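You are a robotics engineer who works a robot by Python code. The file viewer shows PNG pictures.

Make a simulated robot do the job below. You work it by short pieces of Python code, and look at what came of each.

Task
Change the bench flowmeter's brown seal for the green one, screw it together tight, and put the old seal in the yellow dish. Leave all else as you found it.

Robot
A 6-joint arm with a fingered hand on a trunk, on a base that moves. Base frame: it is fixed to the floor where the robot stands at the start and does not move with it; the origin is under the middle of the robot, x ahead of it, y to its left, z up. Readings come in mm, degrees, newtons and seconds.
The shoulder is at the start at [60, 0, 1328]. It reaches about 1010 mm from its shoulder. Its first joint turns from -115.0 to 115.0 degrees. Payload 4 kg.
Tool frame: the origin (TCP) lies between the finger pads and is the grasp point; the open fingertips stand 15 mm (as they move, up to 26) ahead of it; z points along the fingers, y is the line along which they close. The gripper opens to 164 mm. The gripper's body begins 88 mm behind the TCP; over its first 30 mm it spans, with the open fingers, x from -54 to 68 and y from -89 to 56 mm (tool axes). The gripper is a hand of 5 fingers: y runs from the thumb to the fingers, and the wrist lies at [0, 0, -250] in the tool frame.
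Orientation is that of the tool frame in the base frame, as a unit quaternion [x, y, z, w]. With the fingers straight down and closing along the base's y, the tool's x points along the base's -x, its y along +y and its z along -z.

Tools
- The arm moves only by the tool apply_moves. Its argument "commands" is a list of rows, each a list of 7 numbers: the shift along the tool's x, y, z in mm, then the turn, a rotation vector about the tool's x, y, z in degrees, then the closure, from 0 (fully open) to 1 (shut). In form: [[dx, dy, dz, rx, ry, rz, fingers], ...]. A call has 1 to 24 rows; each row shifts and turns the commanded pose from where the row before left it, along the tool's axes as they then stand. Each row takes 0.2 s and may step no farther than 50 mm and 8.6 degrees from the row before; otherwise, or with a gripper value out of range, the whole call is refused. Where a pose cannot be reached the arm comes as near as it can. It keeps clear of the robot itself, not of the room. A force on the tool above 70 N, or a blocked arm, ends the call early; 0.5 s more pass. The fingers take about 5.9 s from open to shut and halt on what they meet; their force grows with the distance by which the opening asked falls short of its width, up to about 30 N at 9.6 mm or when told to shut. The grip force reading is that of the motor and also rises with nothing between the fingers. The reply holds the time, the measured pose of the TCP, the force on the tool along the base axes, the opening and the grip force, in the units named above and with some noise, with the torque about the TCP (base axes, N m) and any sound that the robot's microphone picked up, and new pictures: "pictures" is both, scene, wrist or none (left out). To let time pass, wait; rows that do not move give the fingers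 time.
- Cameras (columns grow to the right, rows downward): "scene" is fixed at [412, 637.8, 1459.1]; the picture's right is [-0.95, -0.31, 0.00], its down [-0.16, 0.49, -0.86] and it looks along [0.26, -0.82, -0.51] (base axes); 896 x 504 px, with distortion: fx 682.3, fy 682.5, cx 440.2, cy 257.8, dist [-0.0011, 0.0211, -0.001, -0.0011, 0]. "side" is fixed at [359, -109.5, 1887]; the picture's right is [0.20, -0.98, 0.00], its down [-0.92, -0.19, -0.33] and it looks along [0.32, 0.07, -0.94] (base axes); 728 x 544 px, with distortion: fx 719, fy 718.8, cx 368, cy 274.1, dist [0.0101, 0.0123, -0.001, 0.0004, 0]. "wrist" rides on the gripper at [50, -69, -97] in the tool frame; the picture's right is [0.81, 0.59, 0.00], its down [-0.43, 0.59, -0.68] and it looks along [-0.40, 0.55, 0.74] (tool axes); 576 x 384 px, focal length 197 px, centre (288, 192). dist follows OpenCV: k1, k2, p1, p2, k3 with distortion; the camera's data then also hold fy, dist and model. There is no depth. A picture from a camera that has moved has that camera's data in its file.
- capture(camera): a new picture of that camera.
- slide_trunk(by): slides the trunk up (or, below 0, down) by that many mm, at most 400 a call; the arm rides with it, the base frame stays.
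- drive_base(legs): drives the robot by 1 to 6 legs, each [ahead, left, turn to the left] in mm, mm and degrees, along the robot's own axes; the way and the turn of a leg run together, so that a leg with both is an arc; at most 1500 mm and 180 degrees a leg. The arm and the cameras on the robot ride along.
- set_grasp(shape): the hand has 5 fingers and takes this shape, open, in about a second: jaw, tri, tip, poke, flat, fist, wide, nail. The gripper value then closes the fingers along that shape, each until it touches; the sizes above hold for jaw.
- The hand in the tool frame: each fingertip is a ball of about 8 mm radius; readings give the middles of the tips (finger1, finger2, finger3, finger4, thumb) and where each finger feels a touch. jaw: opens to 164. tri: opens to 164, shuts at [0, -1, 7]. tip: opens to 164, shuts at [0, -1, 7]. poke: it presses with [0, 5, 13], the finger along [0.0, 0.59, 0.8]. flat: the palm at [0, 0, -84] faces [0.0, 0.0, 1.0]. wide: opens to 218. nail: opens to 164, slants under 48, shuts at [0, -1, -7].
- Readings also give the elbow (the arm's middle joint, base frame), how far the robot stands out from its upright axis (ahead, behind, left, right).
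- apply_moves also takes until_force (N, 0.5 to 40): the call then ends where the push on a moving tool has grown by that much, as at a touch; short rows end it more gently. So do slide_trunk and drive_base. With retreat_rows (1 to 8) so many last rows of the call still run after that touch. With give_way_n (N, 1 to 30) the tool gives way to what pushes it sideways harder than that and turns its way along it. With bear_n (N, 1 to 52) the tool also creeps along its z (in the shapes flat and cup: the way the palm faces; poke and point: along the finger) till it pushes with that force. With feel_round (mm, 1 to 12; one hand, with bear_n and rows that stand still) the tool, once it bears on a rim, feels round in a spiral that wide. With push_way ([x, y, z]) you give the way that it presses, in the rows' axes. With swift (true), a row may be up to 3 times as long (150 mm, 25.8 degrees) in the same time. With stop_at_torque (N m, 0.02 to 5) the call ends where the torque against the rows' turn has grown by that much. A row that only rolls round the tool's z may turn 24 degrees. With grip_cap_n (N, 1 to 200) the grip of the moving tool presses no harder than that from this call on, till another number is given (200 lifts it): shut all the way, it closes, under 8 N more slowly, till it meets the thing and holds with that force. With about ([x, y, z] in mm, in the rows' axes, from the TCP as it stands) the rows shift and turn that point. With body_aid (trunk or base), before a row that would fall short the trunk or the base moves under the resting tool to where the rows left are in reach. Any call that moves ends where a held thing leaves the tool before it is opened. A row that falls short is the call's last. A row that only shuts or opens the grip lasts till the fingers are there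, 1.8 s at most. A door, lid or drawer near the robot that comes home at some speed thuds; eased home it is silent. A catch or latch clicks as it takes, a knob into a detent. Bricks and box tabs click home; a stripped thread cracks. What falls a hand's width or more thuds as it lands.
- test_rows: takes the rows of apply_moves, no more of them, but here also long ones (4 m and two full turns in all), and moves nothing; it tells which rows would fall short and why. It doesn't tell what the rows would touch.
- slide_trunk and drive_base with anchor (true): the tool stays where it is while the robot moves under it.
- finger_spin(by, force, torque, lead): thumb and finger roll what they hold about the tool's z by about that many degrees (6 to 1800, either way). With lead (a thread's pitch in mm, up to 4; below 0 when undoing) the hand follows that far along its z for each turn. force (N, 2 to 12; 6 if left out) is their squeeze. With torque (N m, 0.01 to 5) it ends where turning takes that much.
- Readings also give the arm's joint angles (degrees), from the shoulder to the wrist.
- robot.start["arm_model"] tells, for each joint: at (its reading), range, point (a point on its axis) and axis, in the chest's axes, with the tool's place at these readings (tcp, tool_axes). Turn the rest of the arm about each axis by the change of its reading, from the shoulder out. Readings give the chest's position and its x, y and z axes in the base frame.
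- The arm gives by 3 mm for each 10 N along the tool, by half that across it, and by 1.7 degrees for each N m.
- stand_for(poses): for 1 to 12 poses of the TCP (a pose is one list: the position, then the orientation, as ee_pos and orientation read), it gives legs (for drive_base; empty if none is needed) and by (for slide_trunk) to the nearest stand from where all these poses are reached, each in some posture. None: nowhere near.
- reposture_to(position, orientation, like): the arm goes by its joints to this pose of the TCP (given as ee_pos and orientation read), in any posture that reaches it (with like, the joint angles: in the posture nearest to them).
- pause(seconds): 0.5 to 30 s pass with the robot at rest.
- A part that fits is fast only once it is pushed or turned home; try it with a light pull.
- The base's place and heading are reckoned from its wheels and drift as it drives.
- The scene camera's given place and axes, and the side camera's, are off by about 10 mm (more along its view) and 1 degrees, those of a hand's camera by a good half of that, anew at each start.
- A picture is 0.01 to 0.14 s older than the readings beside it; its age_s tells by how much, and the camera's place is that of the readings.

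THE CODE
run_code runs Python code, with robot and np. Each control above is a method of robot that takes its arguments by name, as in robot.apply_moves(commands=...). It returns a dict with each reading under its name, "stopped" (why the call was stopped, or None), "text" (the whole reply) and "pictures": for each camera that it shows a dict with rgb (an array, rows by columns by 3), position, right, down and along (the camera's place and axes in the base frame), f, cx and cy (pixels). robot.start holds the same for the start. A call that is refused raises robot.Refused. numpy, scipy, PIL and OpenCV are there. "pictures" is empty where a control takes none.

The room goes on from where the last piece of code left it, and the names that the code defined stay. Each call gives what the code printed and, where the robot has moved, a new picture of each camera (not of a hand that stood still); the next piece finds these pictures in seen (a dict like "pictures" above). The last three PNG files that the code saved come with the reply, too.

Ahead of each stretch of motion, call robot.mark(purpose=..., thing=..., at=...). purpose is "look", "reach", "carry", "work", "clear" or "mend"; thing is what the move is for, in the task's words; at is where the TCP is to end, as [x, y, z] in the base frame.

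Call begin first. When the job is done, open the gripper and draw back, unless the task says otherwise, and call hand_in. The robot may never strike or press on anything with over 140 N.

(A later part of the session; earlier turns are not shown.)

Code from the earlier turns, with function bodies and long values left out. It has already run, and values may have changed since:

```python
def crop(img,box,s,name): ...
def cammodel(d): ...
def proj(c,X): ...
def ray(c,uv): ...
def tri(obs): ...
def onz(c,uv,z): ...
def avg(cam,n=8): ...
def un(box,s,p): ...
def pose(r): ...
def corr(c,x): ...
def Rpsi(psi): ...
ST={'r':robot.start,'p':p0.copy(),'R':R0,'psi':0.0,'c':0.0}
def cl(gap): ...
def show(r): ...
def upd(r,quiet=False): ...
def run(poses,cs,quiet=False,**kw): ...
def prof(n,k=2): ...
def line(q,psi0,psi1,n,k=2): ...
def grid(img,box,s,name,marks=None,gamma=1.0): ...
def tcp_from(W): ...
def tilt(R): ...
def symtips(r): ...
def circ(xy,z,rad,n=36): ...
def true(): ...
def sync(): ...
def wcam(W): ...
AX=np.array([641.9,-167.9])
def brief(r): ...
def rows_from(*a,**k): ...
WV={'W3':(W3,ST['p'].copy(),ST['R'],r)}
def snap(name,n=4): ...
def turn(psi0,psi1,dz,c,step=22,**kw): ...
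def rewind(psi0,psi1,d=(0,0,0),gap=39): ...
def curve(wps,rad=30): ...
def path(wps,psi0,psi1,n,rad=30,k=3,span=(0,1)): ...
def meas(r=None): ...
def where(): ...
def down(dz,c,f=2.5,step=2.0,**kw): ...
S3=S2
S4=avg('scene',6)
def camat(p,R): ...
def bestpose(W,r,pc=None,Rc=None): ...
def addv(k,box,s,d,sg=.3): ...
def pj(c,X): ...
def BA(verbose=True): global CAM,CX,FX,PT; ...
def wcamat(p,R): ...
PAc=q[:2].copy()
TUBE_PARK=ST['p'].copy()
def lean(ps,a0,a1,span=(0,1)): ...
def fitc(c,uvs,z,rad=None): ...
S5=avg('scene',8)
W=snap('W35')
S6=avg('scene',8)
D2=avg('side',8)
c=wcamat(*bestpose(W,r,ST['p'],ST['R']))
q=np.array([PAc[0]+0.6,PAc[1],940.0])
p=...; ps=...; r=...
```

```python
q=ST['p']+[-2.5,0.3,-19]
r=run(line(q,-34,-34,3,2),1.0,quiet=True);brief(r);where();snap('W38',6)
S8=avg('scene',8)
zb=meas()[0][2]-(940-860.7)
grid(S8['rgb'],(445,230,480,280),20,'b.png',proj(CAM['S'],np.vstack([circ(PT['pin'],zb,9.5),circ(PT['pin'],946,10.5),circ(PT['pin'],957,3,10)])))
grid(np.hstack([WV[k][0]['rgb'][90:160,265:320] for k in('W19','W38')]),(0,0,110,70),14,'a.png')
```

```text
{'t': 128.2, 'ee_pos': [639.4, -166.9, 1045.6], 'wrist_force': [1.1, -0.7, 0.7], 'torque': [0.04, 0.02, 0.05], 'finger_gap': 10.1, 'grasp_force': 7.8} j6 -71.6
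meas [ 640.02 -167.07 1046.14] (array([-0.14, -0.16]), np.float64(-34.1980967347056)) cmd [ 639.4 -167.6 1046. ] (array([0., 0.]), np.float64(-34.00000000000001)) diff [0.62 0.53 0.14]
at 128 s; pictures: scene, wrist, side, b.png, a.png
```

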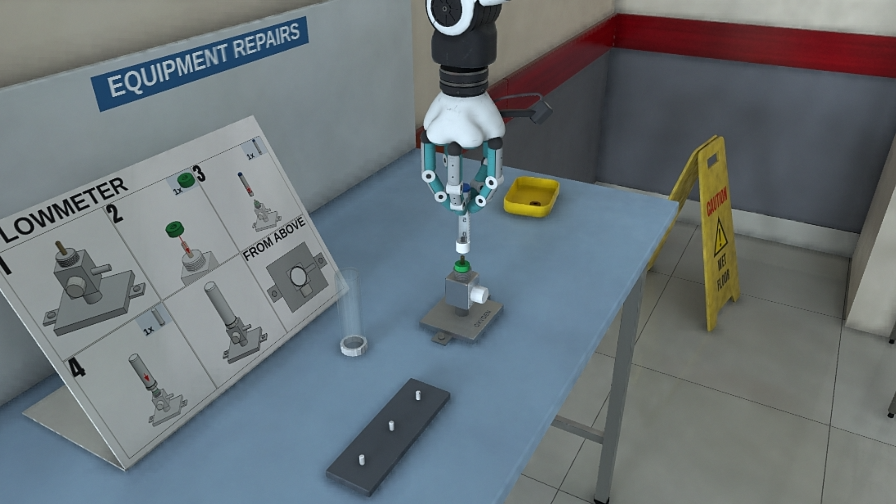

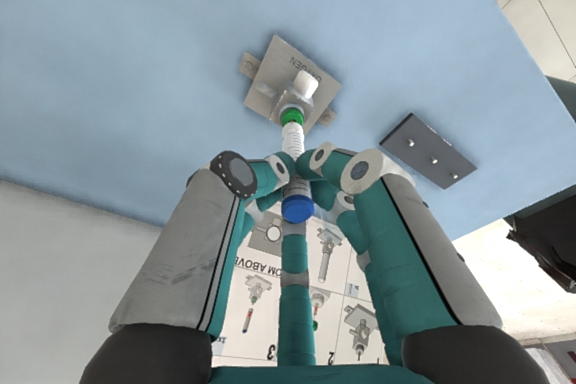

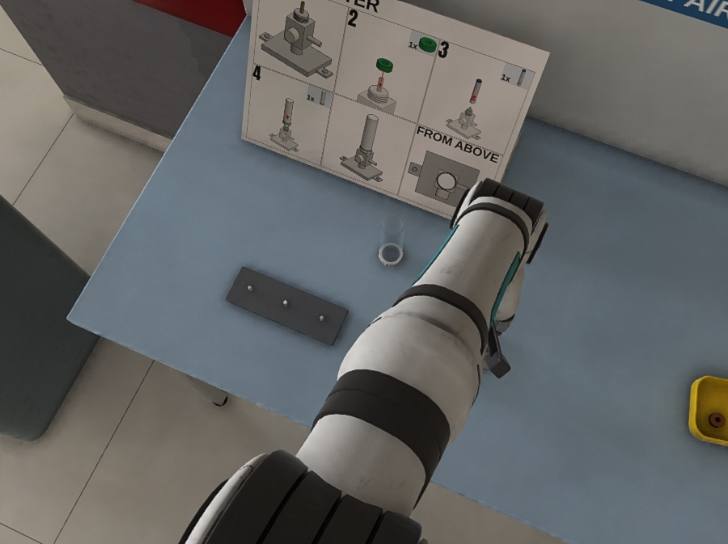

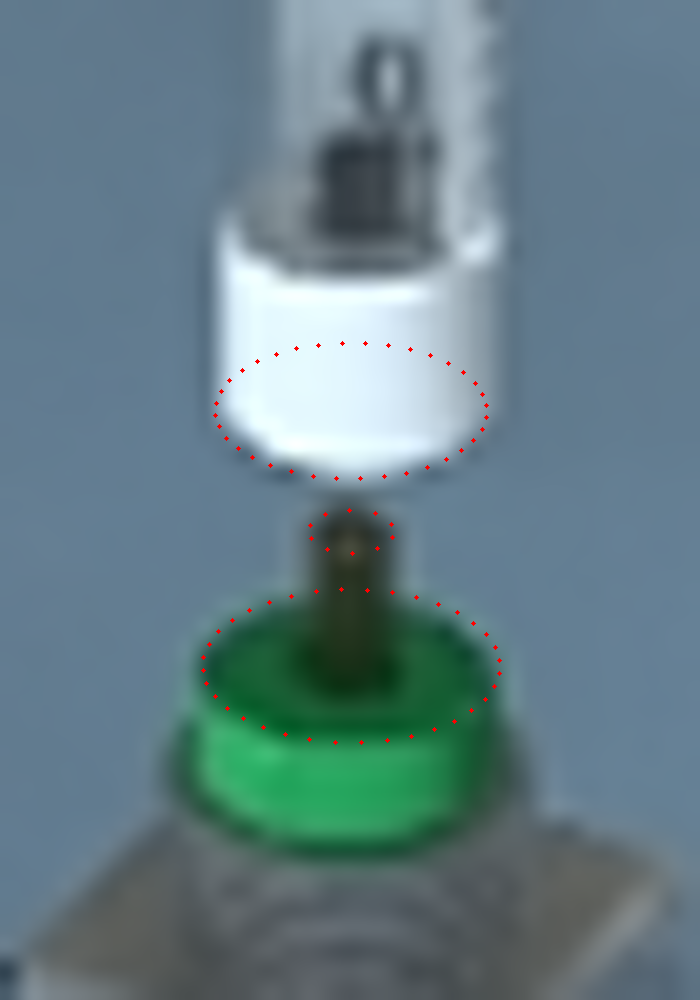

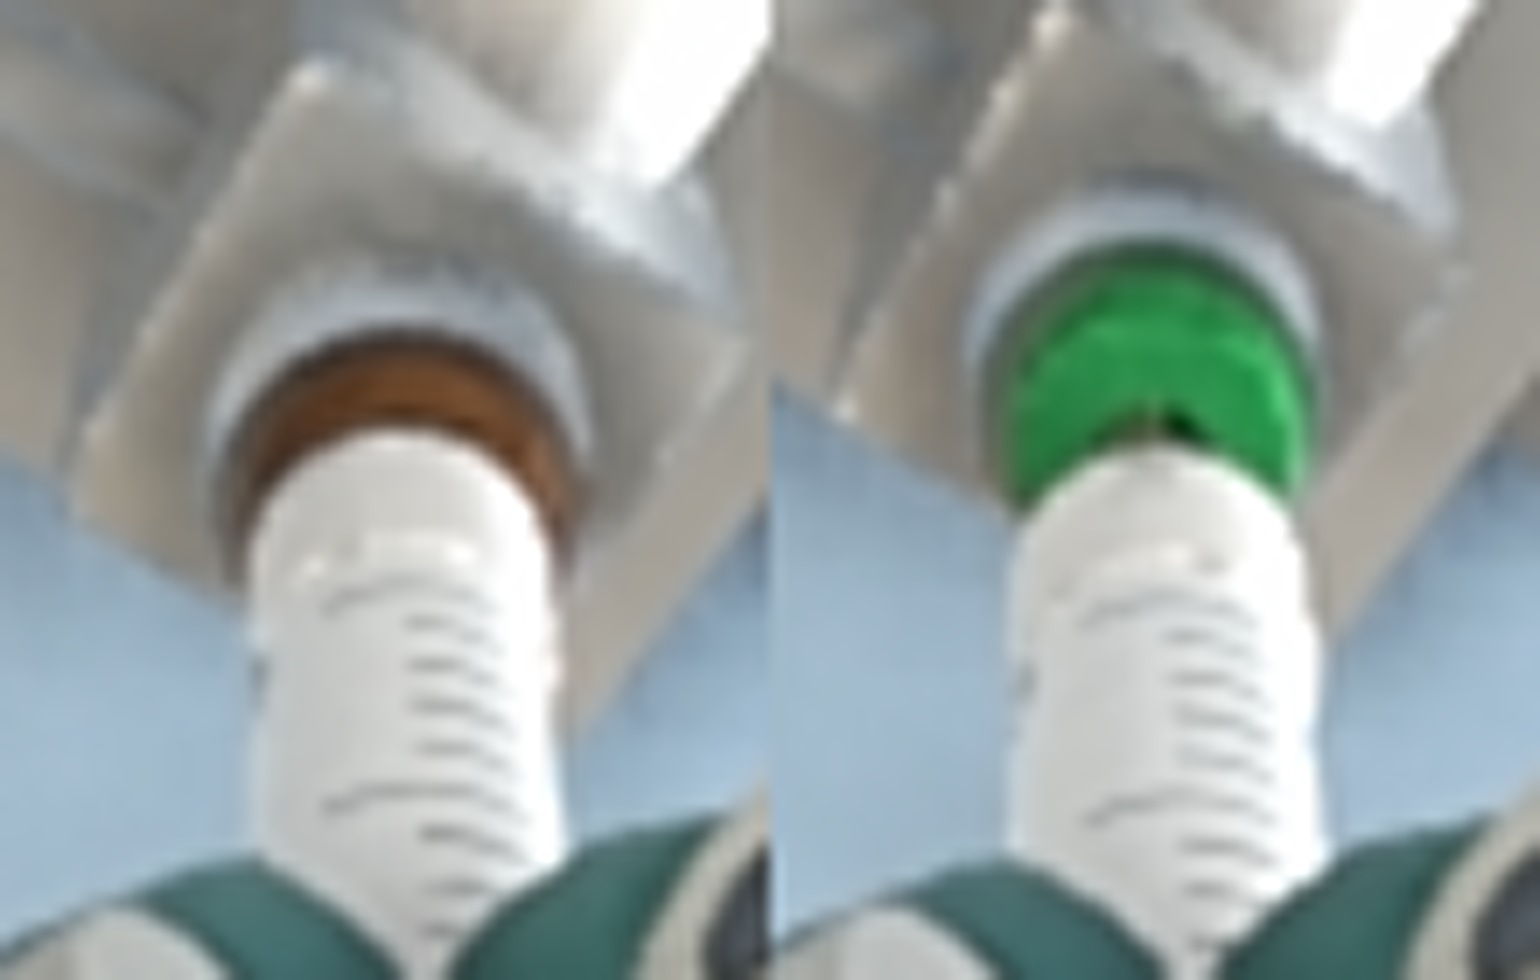

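```python
def down(dz,c,f=2.5,step=2.0,dxy=(0,0),**kw):
    p,R=ST['p']+[*dxy,0],ST['R'];n=int(np.ceil(dz/step))
    r=run([(p-[0,0,dz*(i+1)/n],R) for i in range(n)],c,quiet=True,until_force=f,**kw)
    if r['stopped']:
        ST['p']=np.r_[p[:2],meas()[0][2]];ST['R']=R
    brief(r);where();return r
r=down(26,1.0,3.0,2.0,dxy=(0.5,-0.4));snap('W39',6)
S9=avg('scene',8)
grid(np.hstack([S3['rgb'][230:285,445:480],S9['rgb'][230:285,445:480]]),(0,0,70,55),16,'b.png')
grid(np.hstack([WV[k][0]['rgb'][80:240,240:350] for k in('W19','W39')]),(0,0,220,160),5,'c.png')
```

```text
{'t': 131.3, 'stopped': "stopped in row 13: the force on the tool changed by as much as was asked; the commanded pose now lies on the row's line, as far along as the tool got", 'ee_pos': [640.8, -166.2, 1024.6], 'wrist_force': [0.0, 0.4, -1.3], 'torque': [0.01, 0.03, 0.0], 'finger_gap': 10.9, 'grasp_force': 7.8} j6 -71.6
  >> stopped in row 13: the force on the tool changed by as much as was asked; the commanded pose now lies on the row's line, as far along as the tool got
meas [ 640.64 -166.51 1025.08] (array([-0.16, -0.13]), np.float64(-34.20074602197079)) cmd [ 639.9  -168.   1025.08] (array([0., 0.]), np.float64(-34.00000000000001)) diff [0.74 1.49 0.  ]
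at 131 s; pictures: scene, wrist, side, b.png, c.png
```

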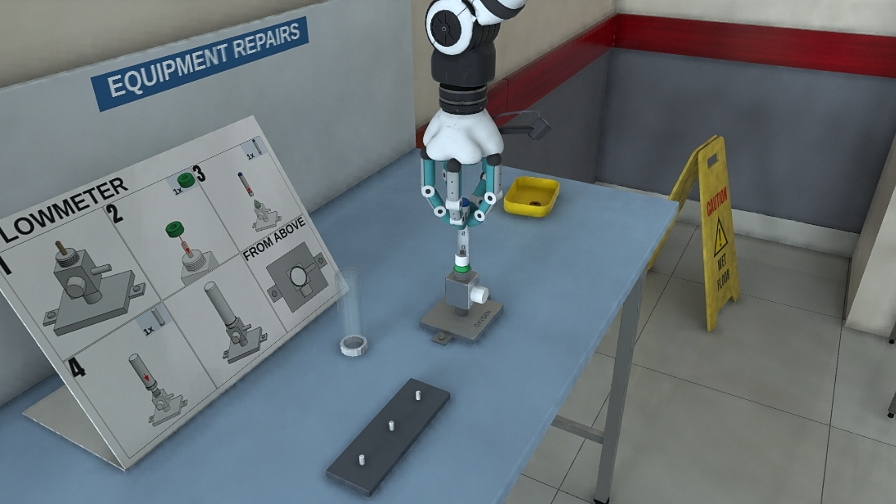

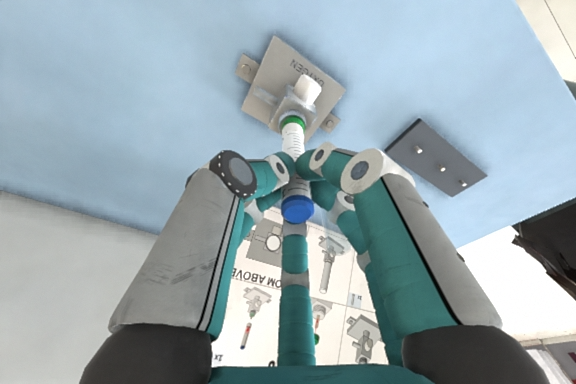

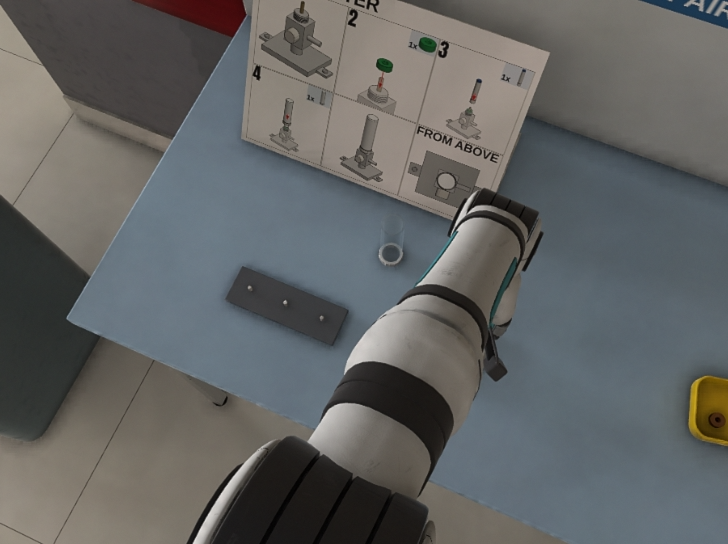

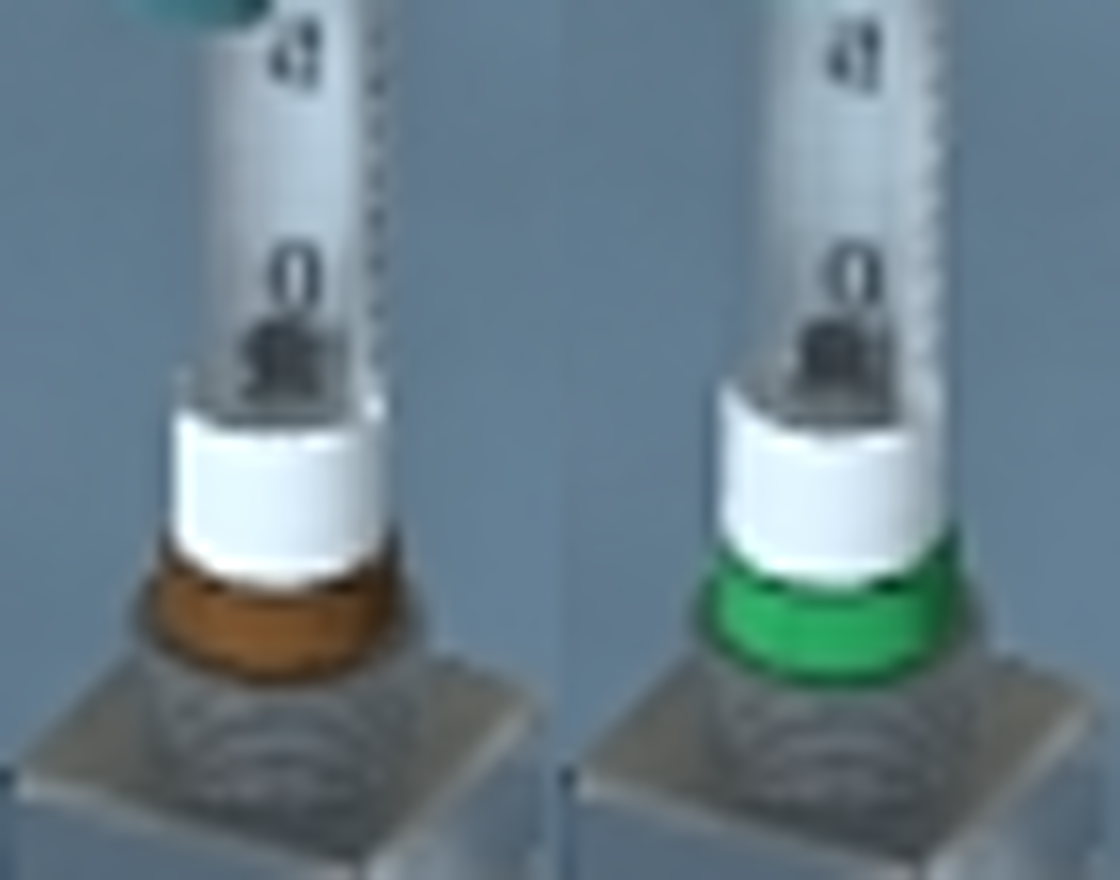

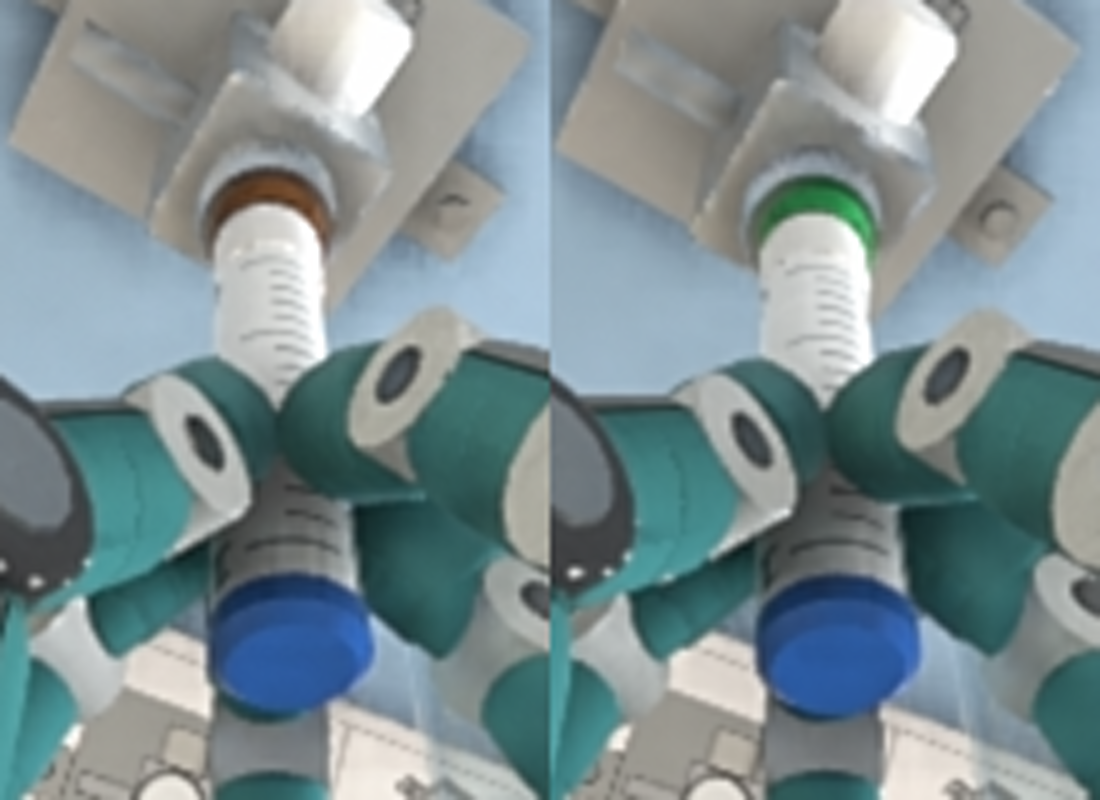

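```python
grid(D2['rgb'],(370,205,415,275),14,'c.png')
X1=onz(CAM['W17'],un((225,85),6,(386,258)),864.5);print(X1)
print(tri([(CAM['W17'],un((225,85),6,(386,258))),(CAM['S'],un((290,200),6,(381,857)))]))
CVp=X1[:2]+[-0.3,-0.4]
p=ST['p'].copy()
robot.mark(purpose='clear',thing="flowmeter's inner tube",at=[*p[:2],1075])
r=run([(p,ST['R'])],cl(36),quiet=True,grip_cap_n=12)
robot.mark(purpose='reach',thing="flowmeter's clear cover",at=[*CVp,941])
ps=path([[*p[:2],1095],[*CVp,1065],[*CVp,942]],-34,12,16,rad=[28,55])
r=run(ps,cl(50),quiet=True);brief(r);where();W=snap('W40',6)
c=wcamat([0,0,0],Rpsi(12));z0=meas()[0][2]
grid(W['rgb'],(225,85,355,265),6,'a.png',proj(c,np.vstack([circ([0,0],864.5-z0,18.5),circ([0,0],864.5-z0,13.5),circ([0,0],976.5-z0,16)])))
S10=avg('scene',8);grid(S10['rgb'],(290,180,510,370),5,'b.png')
```

```text
[767.12 -52.24 864.5 ]
(array([766.65, -53.53, 861.95]), [array([-0.07,  0.17]), array([-0.1 ,  0.07])])
{'t': 136.4, 'ee_pos': [768.3, -51.2, 941.2], 'wrist_force': [-1.0, 0.4, 0.1], 'torque': [-0.01, 0.04, -0.03], 'finger_gap': 48.4, 'grasp_force': 0.1} j6 -106.0
meas [768.25 -51.83 941.68] (array([-0.27, -0.03]), np.float64(11.786400793486337)) cmd [766.82 -52.64 942.  ] (array([0., 0.]), np.float64(12.000000000000002)) diff [ 1.43  0.81 -0.32]
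at 136 s; pictures: scene, wrist, side, c.png, a.png, b.png
```

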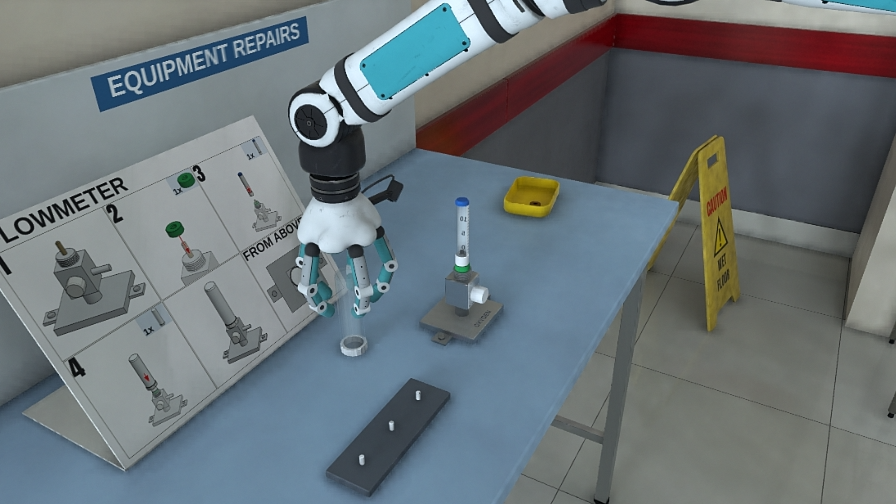

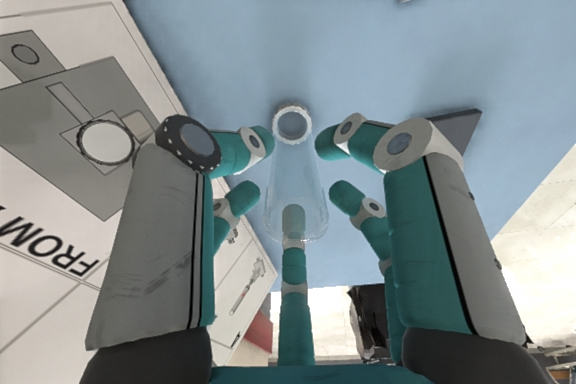

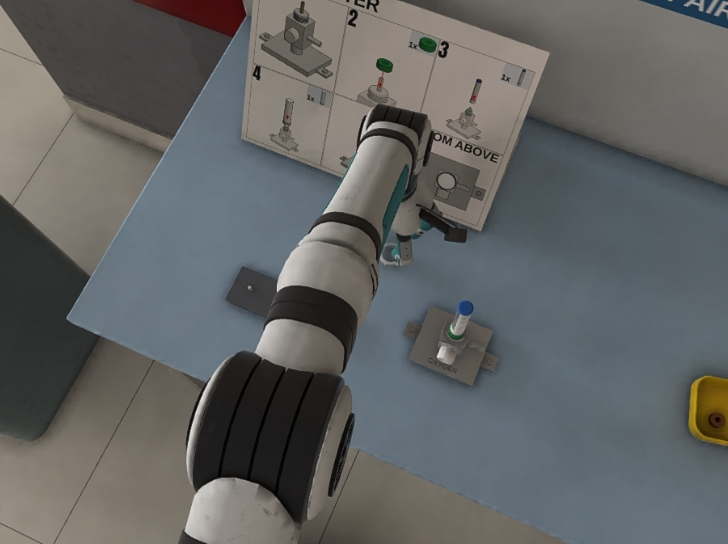

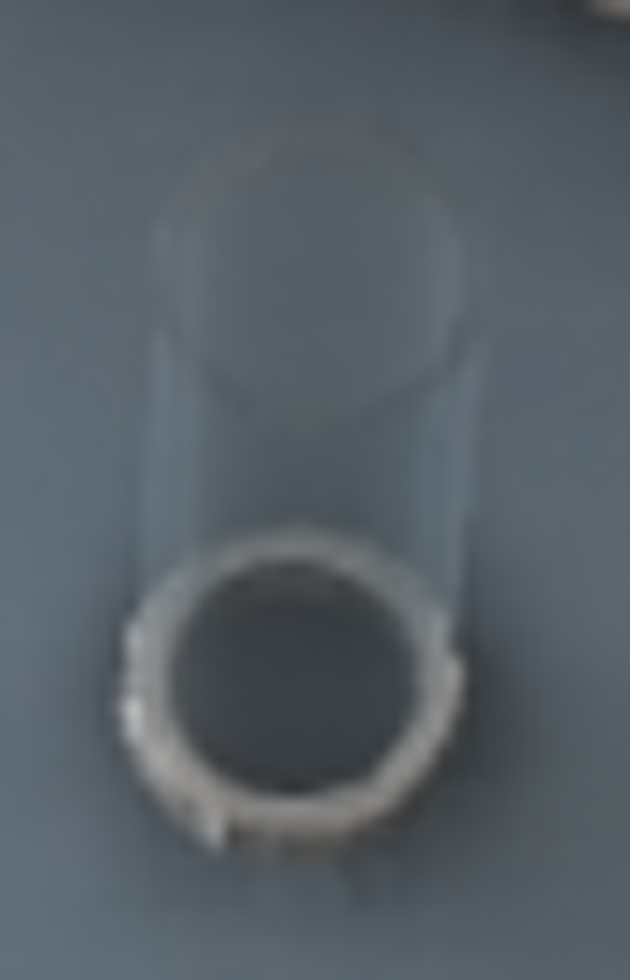

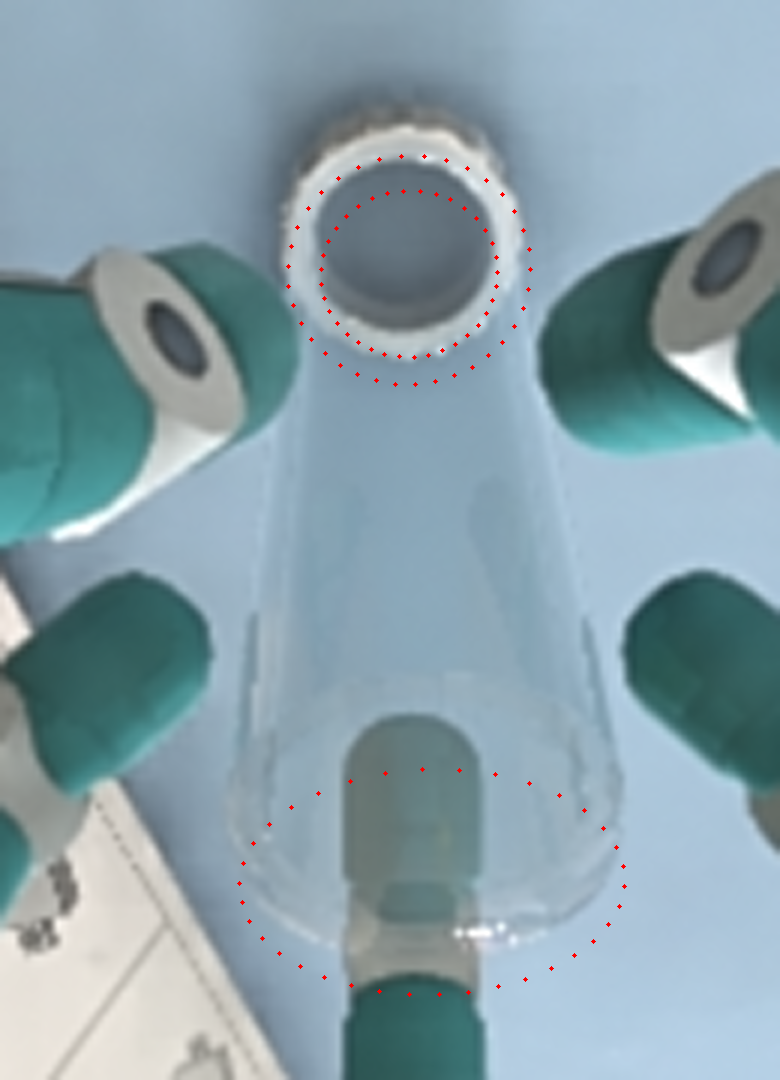

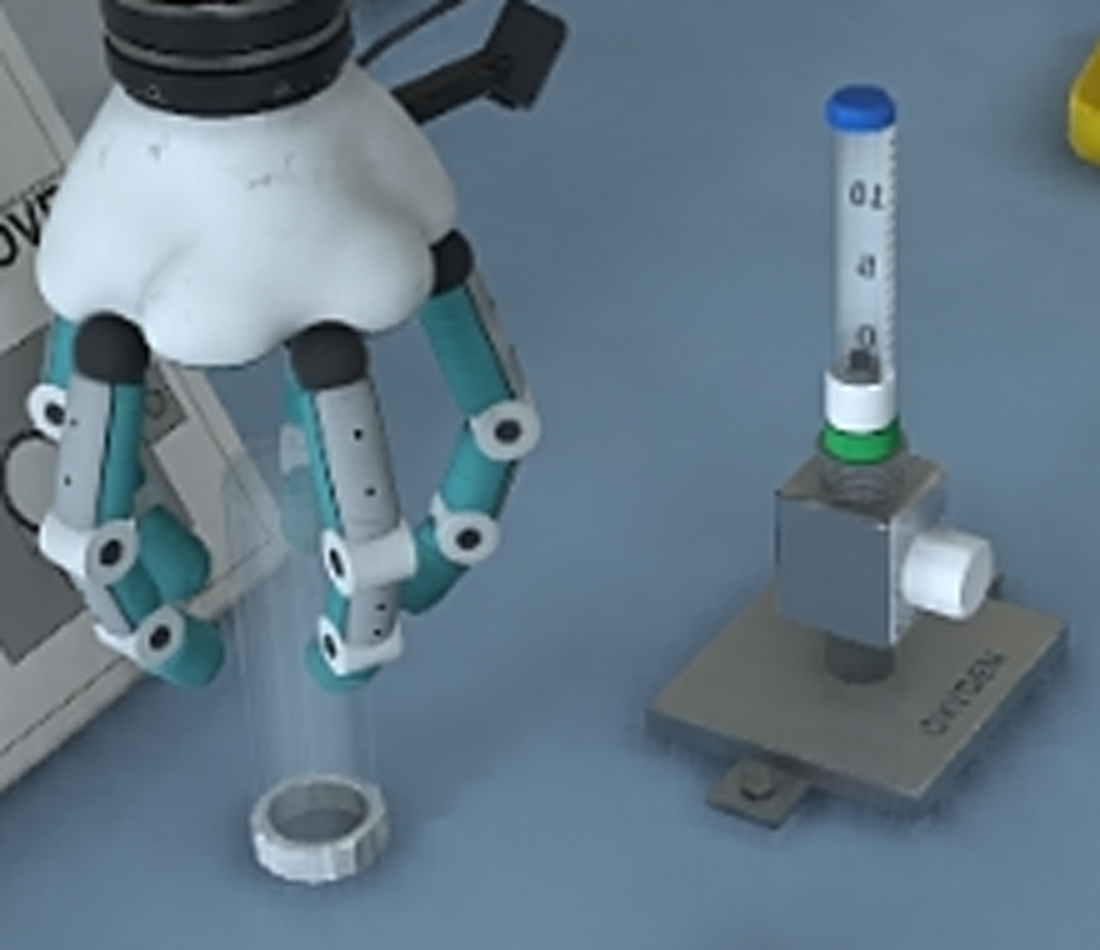

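```python
addv('W40',(225,85),6,dict(collar=(403,246)))
addv('W17',(225,85),6,dict(collar=(386,259)))
addv('S',(290,180),5,dict(collar=(318,815)),.4)
addv('D',(370,205),14,dict(collar=(294,680)),.4)
BA(False);print(PT['collar'],CX[2])
c=wcamat([0,0,0],Rpsi(12))
print('collar in hand',onz(c,un((225,85),6,(403,246)),PT['collar'][2]-z0))
pts_=[un((225,85),6,p) for p in[(228,810),(622,790),(425,680),(300,930),(560,915),(270,725),(570,715)]]
for zt in(972,974,976): print(zt,fitc(c,pts_,zt-z0))
print('best hand',bestpose(W,r,ST['p'],ST['R'])[0])
D3=avg('side',6)
def cen(img,box):
    a=img[box[1]:box[3],box[0]:box[2]];w=np.clip((a[...,2]-a[...,0])/a[...,2]-0.45,0,.15);y,x=np.mgrid[box[1]:box[3],box[0]:box[2]];return np.array([(w*x).sum(),(w*y).sum()])/w.sum()+.5
print(tri([(CAM['S'],cen(S10['rgb'],(450,192,476,212))),(CAM['D'],cen(D3['rgb'],(454,296,480,320)))]))
```

```text
[766.72 -54.69 860.14] [-3.83 -1.67  4.79  0.58  0.3  -0.13]
collar in hand [ -0.5   -3.07 -81.54]
972 [-0.51 -2.46 17.8 ]
974 [-1.47 -4.87 17.22]
976 [-2.43 -7.29 16.65]
best hand [767.53 -52.24 941.68]
(array([ 642.56, -167.61, 1041.98]), [array([0.01, 0.  ]), array([ 0.  , -0.01])])
at 136 s; pictures: none, as the robot has not moved
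```

```python
q=ST['p']+[-0.6,-2.7,-3]
r=run([(q,ST['R'])]*4,[cl(44),1.0,1.0,1.0],grip_cap_n=12);where();W=snap('W41',6);z0=meas()[0][2];ZG=z0
def cover_overlay(W,name):
    c=wcamat([0,0,0],Rpsi(12))
    grid(W['rgb'],(225,85,355,265),6,name,proj(c,np.vstack([circ([0,0],860.2-ZG,18.5),circ([0,0],860.2-ZG,14),circ([0,0],972.3-ZG,17)])))
cover_overlay(W,'a.png')
```

```text
t: 138.3
ee_pos: [766.4, -53.8, 938.0]
orientation: [-0.102, 0.995, 0.001, -0.002]
wrist_force: [0.1, 0.2, 0.1]
mean force: [-0.18, 0.32, -0.11]
torque: [-0.01, 0.0, 0.01]
finger_gap: 29.8
grasp_force: 12.4
shape: jaw
fingertips: [[20.8, -7.8, 6.5], [12.6, 18.2, 5.7], [-12.0, 16.7, 6.6], [-19.7, -6.1, 6.1], [0.7, -22.8, 6.0]]
touch: [[15.5, -5.1, 5.6], [10.3, 14.3, 6.5], [-8.8, 12.9, 5.7], [-14.6, -5.3, 6.0], [0.0, -17.1, 6.7]]
joint angles: [4.4, 74.6, 0.0, 49.4, 0.0, 56.2, -106.1]
elbow: [409.8, -28.1, 1383.2]
joints allow a turn about the tool's z of: [270.0, -60.0]
trunk travel left (down, up): [-856.0, 134.0]
robot x, y, heading: [0.3, 1.4, 0.1]
stands out: [833.0, 308.0, 308.0, 308.0]
chest position: [3.2, 1.6, 1328.3]
chest axes: [[1.0, 0.0, -0.0025], [0.0, 1.0, -0.0006], [0.0025, 0.0006, 1.0]]
meas [766.33 -53.52 937.63] (array([-0.25,  0.02]), np.float64(11.697610598279109)) cmd [766.22 -55.34 939.  ] (array([0., 0.]), np.float64(12.000000000000002)) diff [ 0.11  1.82 -1.37]
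at 138 s; pictures: scene, wrist, side, a.png
```

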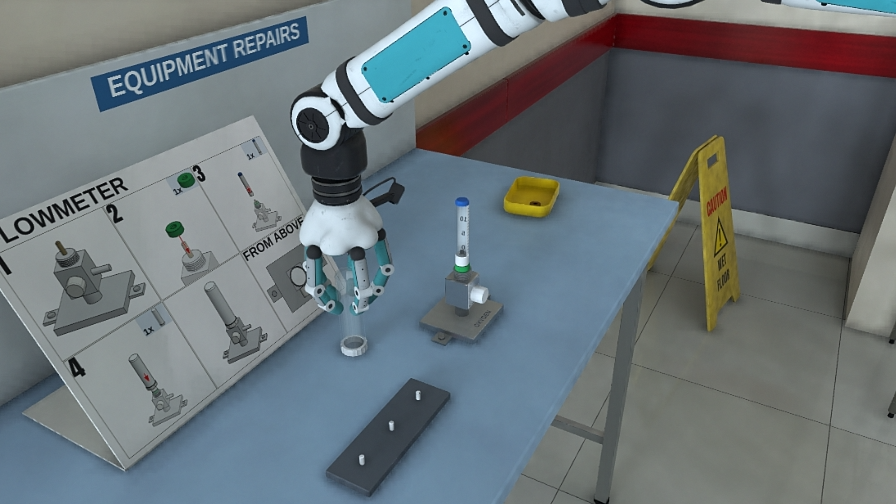

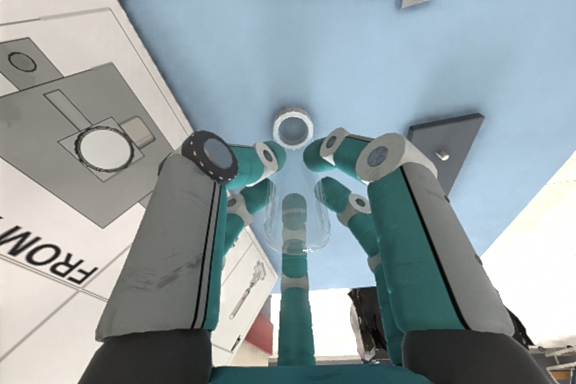

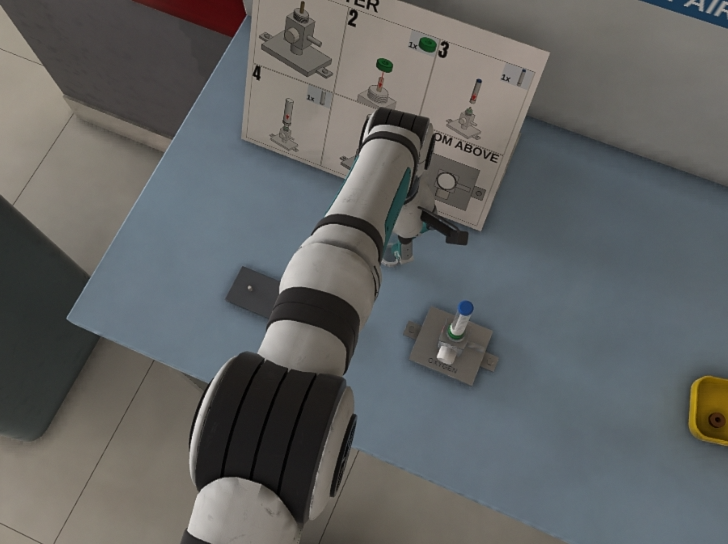

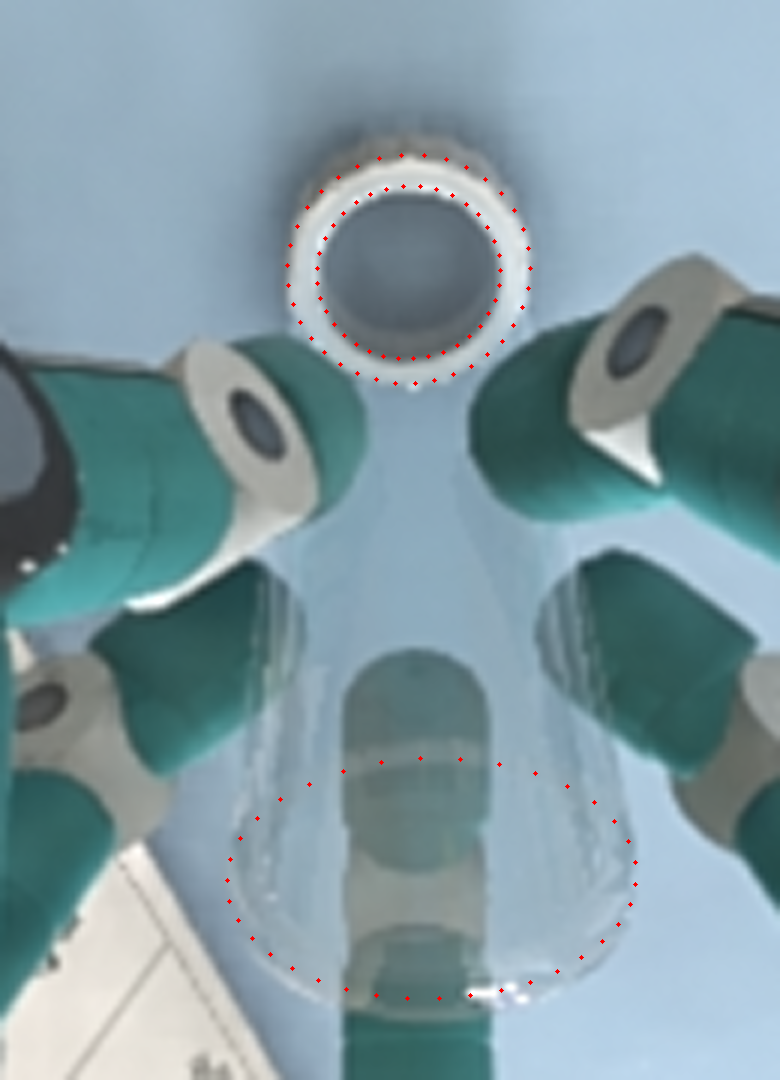

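```python
p=ST['p'].copy();AXc=np.array([641.6,-168.1])
ps=path([[*p[:2],1130],[*AXc,1178],[*AXc,1146]],12,59,19,rad=[70,22])
t=robot.test_rows(commands=rows_from(ps,1.0))['text'];print(t)
if t.startswith('every'):
    robot.mark(purpose='carry',thing="flowmeter's clear cover",at=[*AX,1021])
    r=run(ps,1.0,quiet=True);brief(r);where();W=snap('W42',6);cover_overlay(W,'a.png')
    S11=avg('scene',8);zb=meas()[0][2]-88.3
    grid(S11['rgb'],(435,160,495,230),14,'b.png',proj(CAM['S'],np.vstack([circ(PT['pin'],zb,18.5),circ(PT['pin'],1044.5,9)])))
```

```text
every row is in reach
fingertips at the last pose, as now bent (base frame): [[637.0, -189.0, 1139.0], [620.0, -169.0, 1139.0], [634.0, -149.0, 1139.0], [658.0, -154.0, 1139.0], [662.0, -180.0, 1139.0]]
{'t': 142.5, 'ee_pos': [641.9, -166.7, 1144.9], 'wrist_force': [0.1, -0.8, -0.5], 'torque': [0.0, -0.01, -0.01], 'finger_gap': 30.1, 'grasp_force': 11.5} j6 -164.8
meas [ 641.95 -167.15 1144.77] (array([-0.22, -0.03]), np.float64(58.74772659617434)) cmd [ 641.6 -168.1 1146. ] (array([0., 0.]), np.float64(59.00000000000001)) diff [ 0.35  0.95 -1.23]
at 142 s; pictures: scene, wrist, side, a.png, b.png
```

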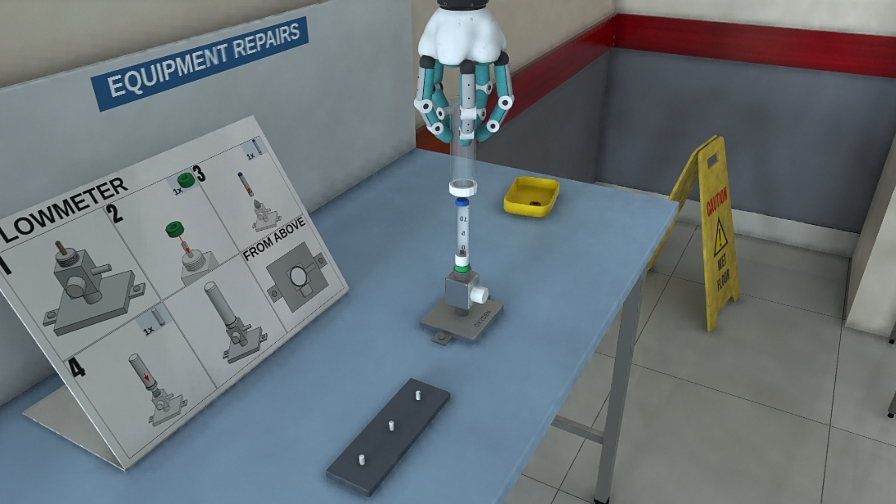

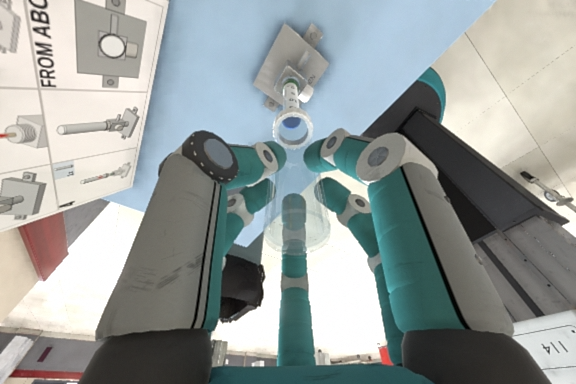

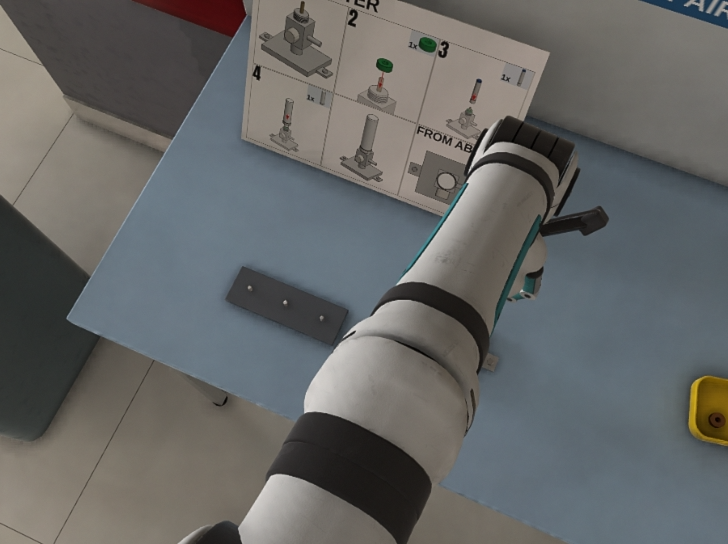

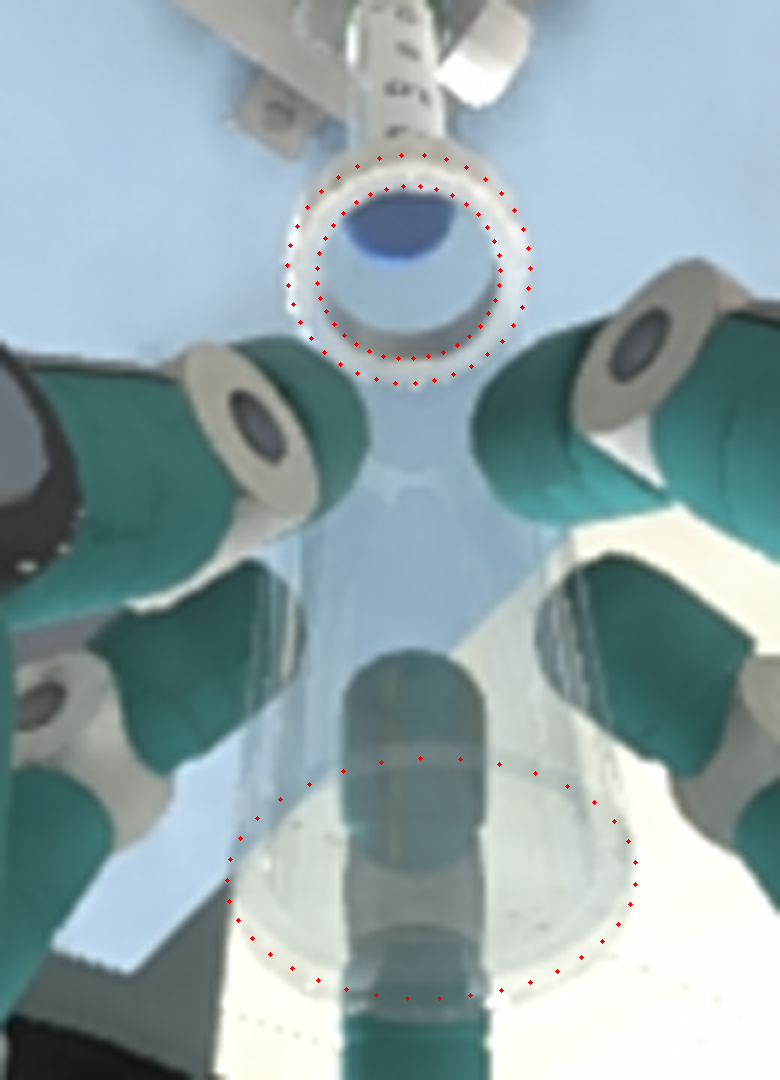

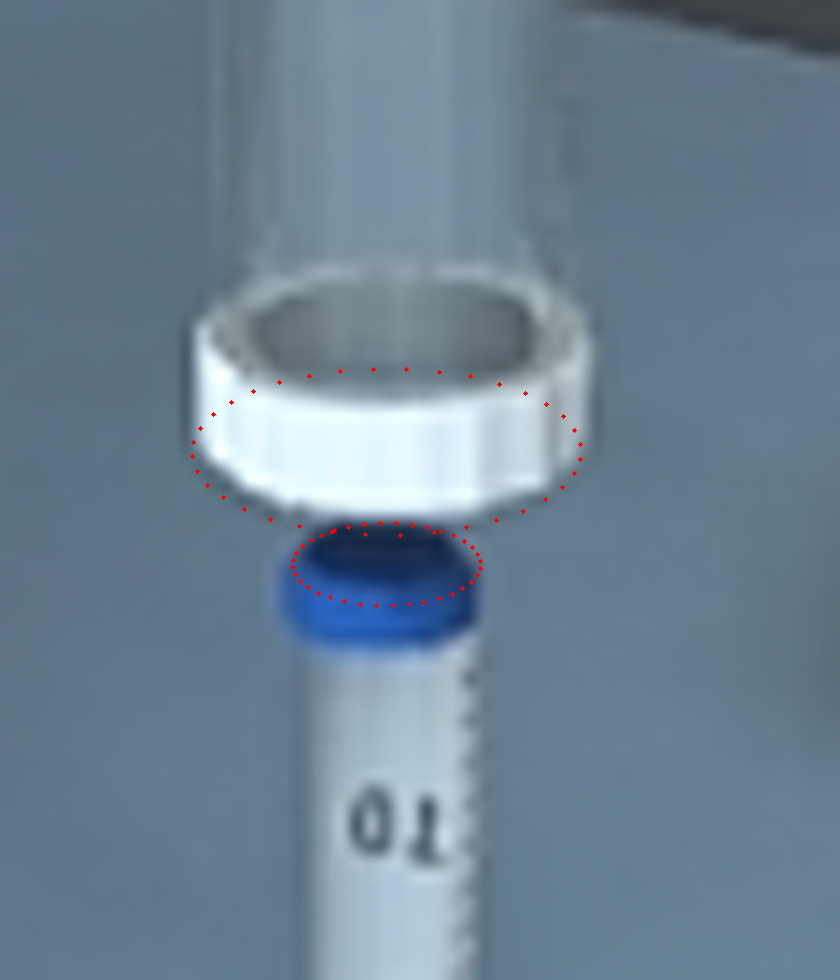

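```python
AXc=np.array([642.0,-168.2])
r=run(line([*AXc,1040],59,59,10,3),1.0,quiet=True);brief(r);where();W=snap('W43',6)
c=wcamat([0,0,0],Rpsi(59));z0=meas()[0][2]
grid(W['rgb'],(260,90,325,160),14,'a.png',proj(c,np.vstack([circ([0,0],860.2-ZG,18.5),circ([0,0],860.2-ZG,13.5),circ([0,0],961.5-z0,9.5)])))
S11=avg('scene',8);zb=z0-88.3
grid(S11['rgb'],(435,230,495,295),14,'b.png',proj(CAM['S'],np.vstack([circ(PT['pin'],zb,18.5),circ(PT['pin'],938,12.5)])))
grid(W['rgb'],(232,22,352,142),9,'c.png',proj(wcamat([*PT['pin'][:2],z0],Rpsi(58.75)),[PT[k] for k in('p1','p3','p4','screw','screw2')]))
```

```text
{'t': 144.7, 'ee_pos': [643.2, -169.4, 1040.1], 'wrist_force': [-0.6, -0.1, -1.1], 'torque': [0.01, 0.0, 0.0], 'finger_gap': 29.6, 'grasp_force': 11.5} j6 -164.8
meas [ 643.62 -169.79 1040.49] (array([-0.26, -0.04]), np.float64(58.70953615903075)) cmd [ 642.  -168.2 1040. ] (array([0., 0.]), np.float64(59.00000000000001)) diff [ 1.62 -1.59  0.49]
at 145 s; pictures: scene, wrist, side, a.png, b.png, c.png
```

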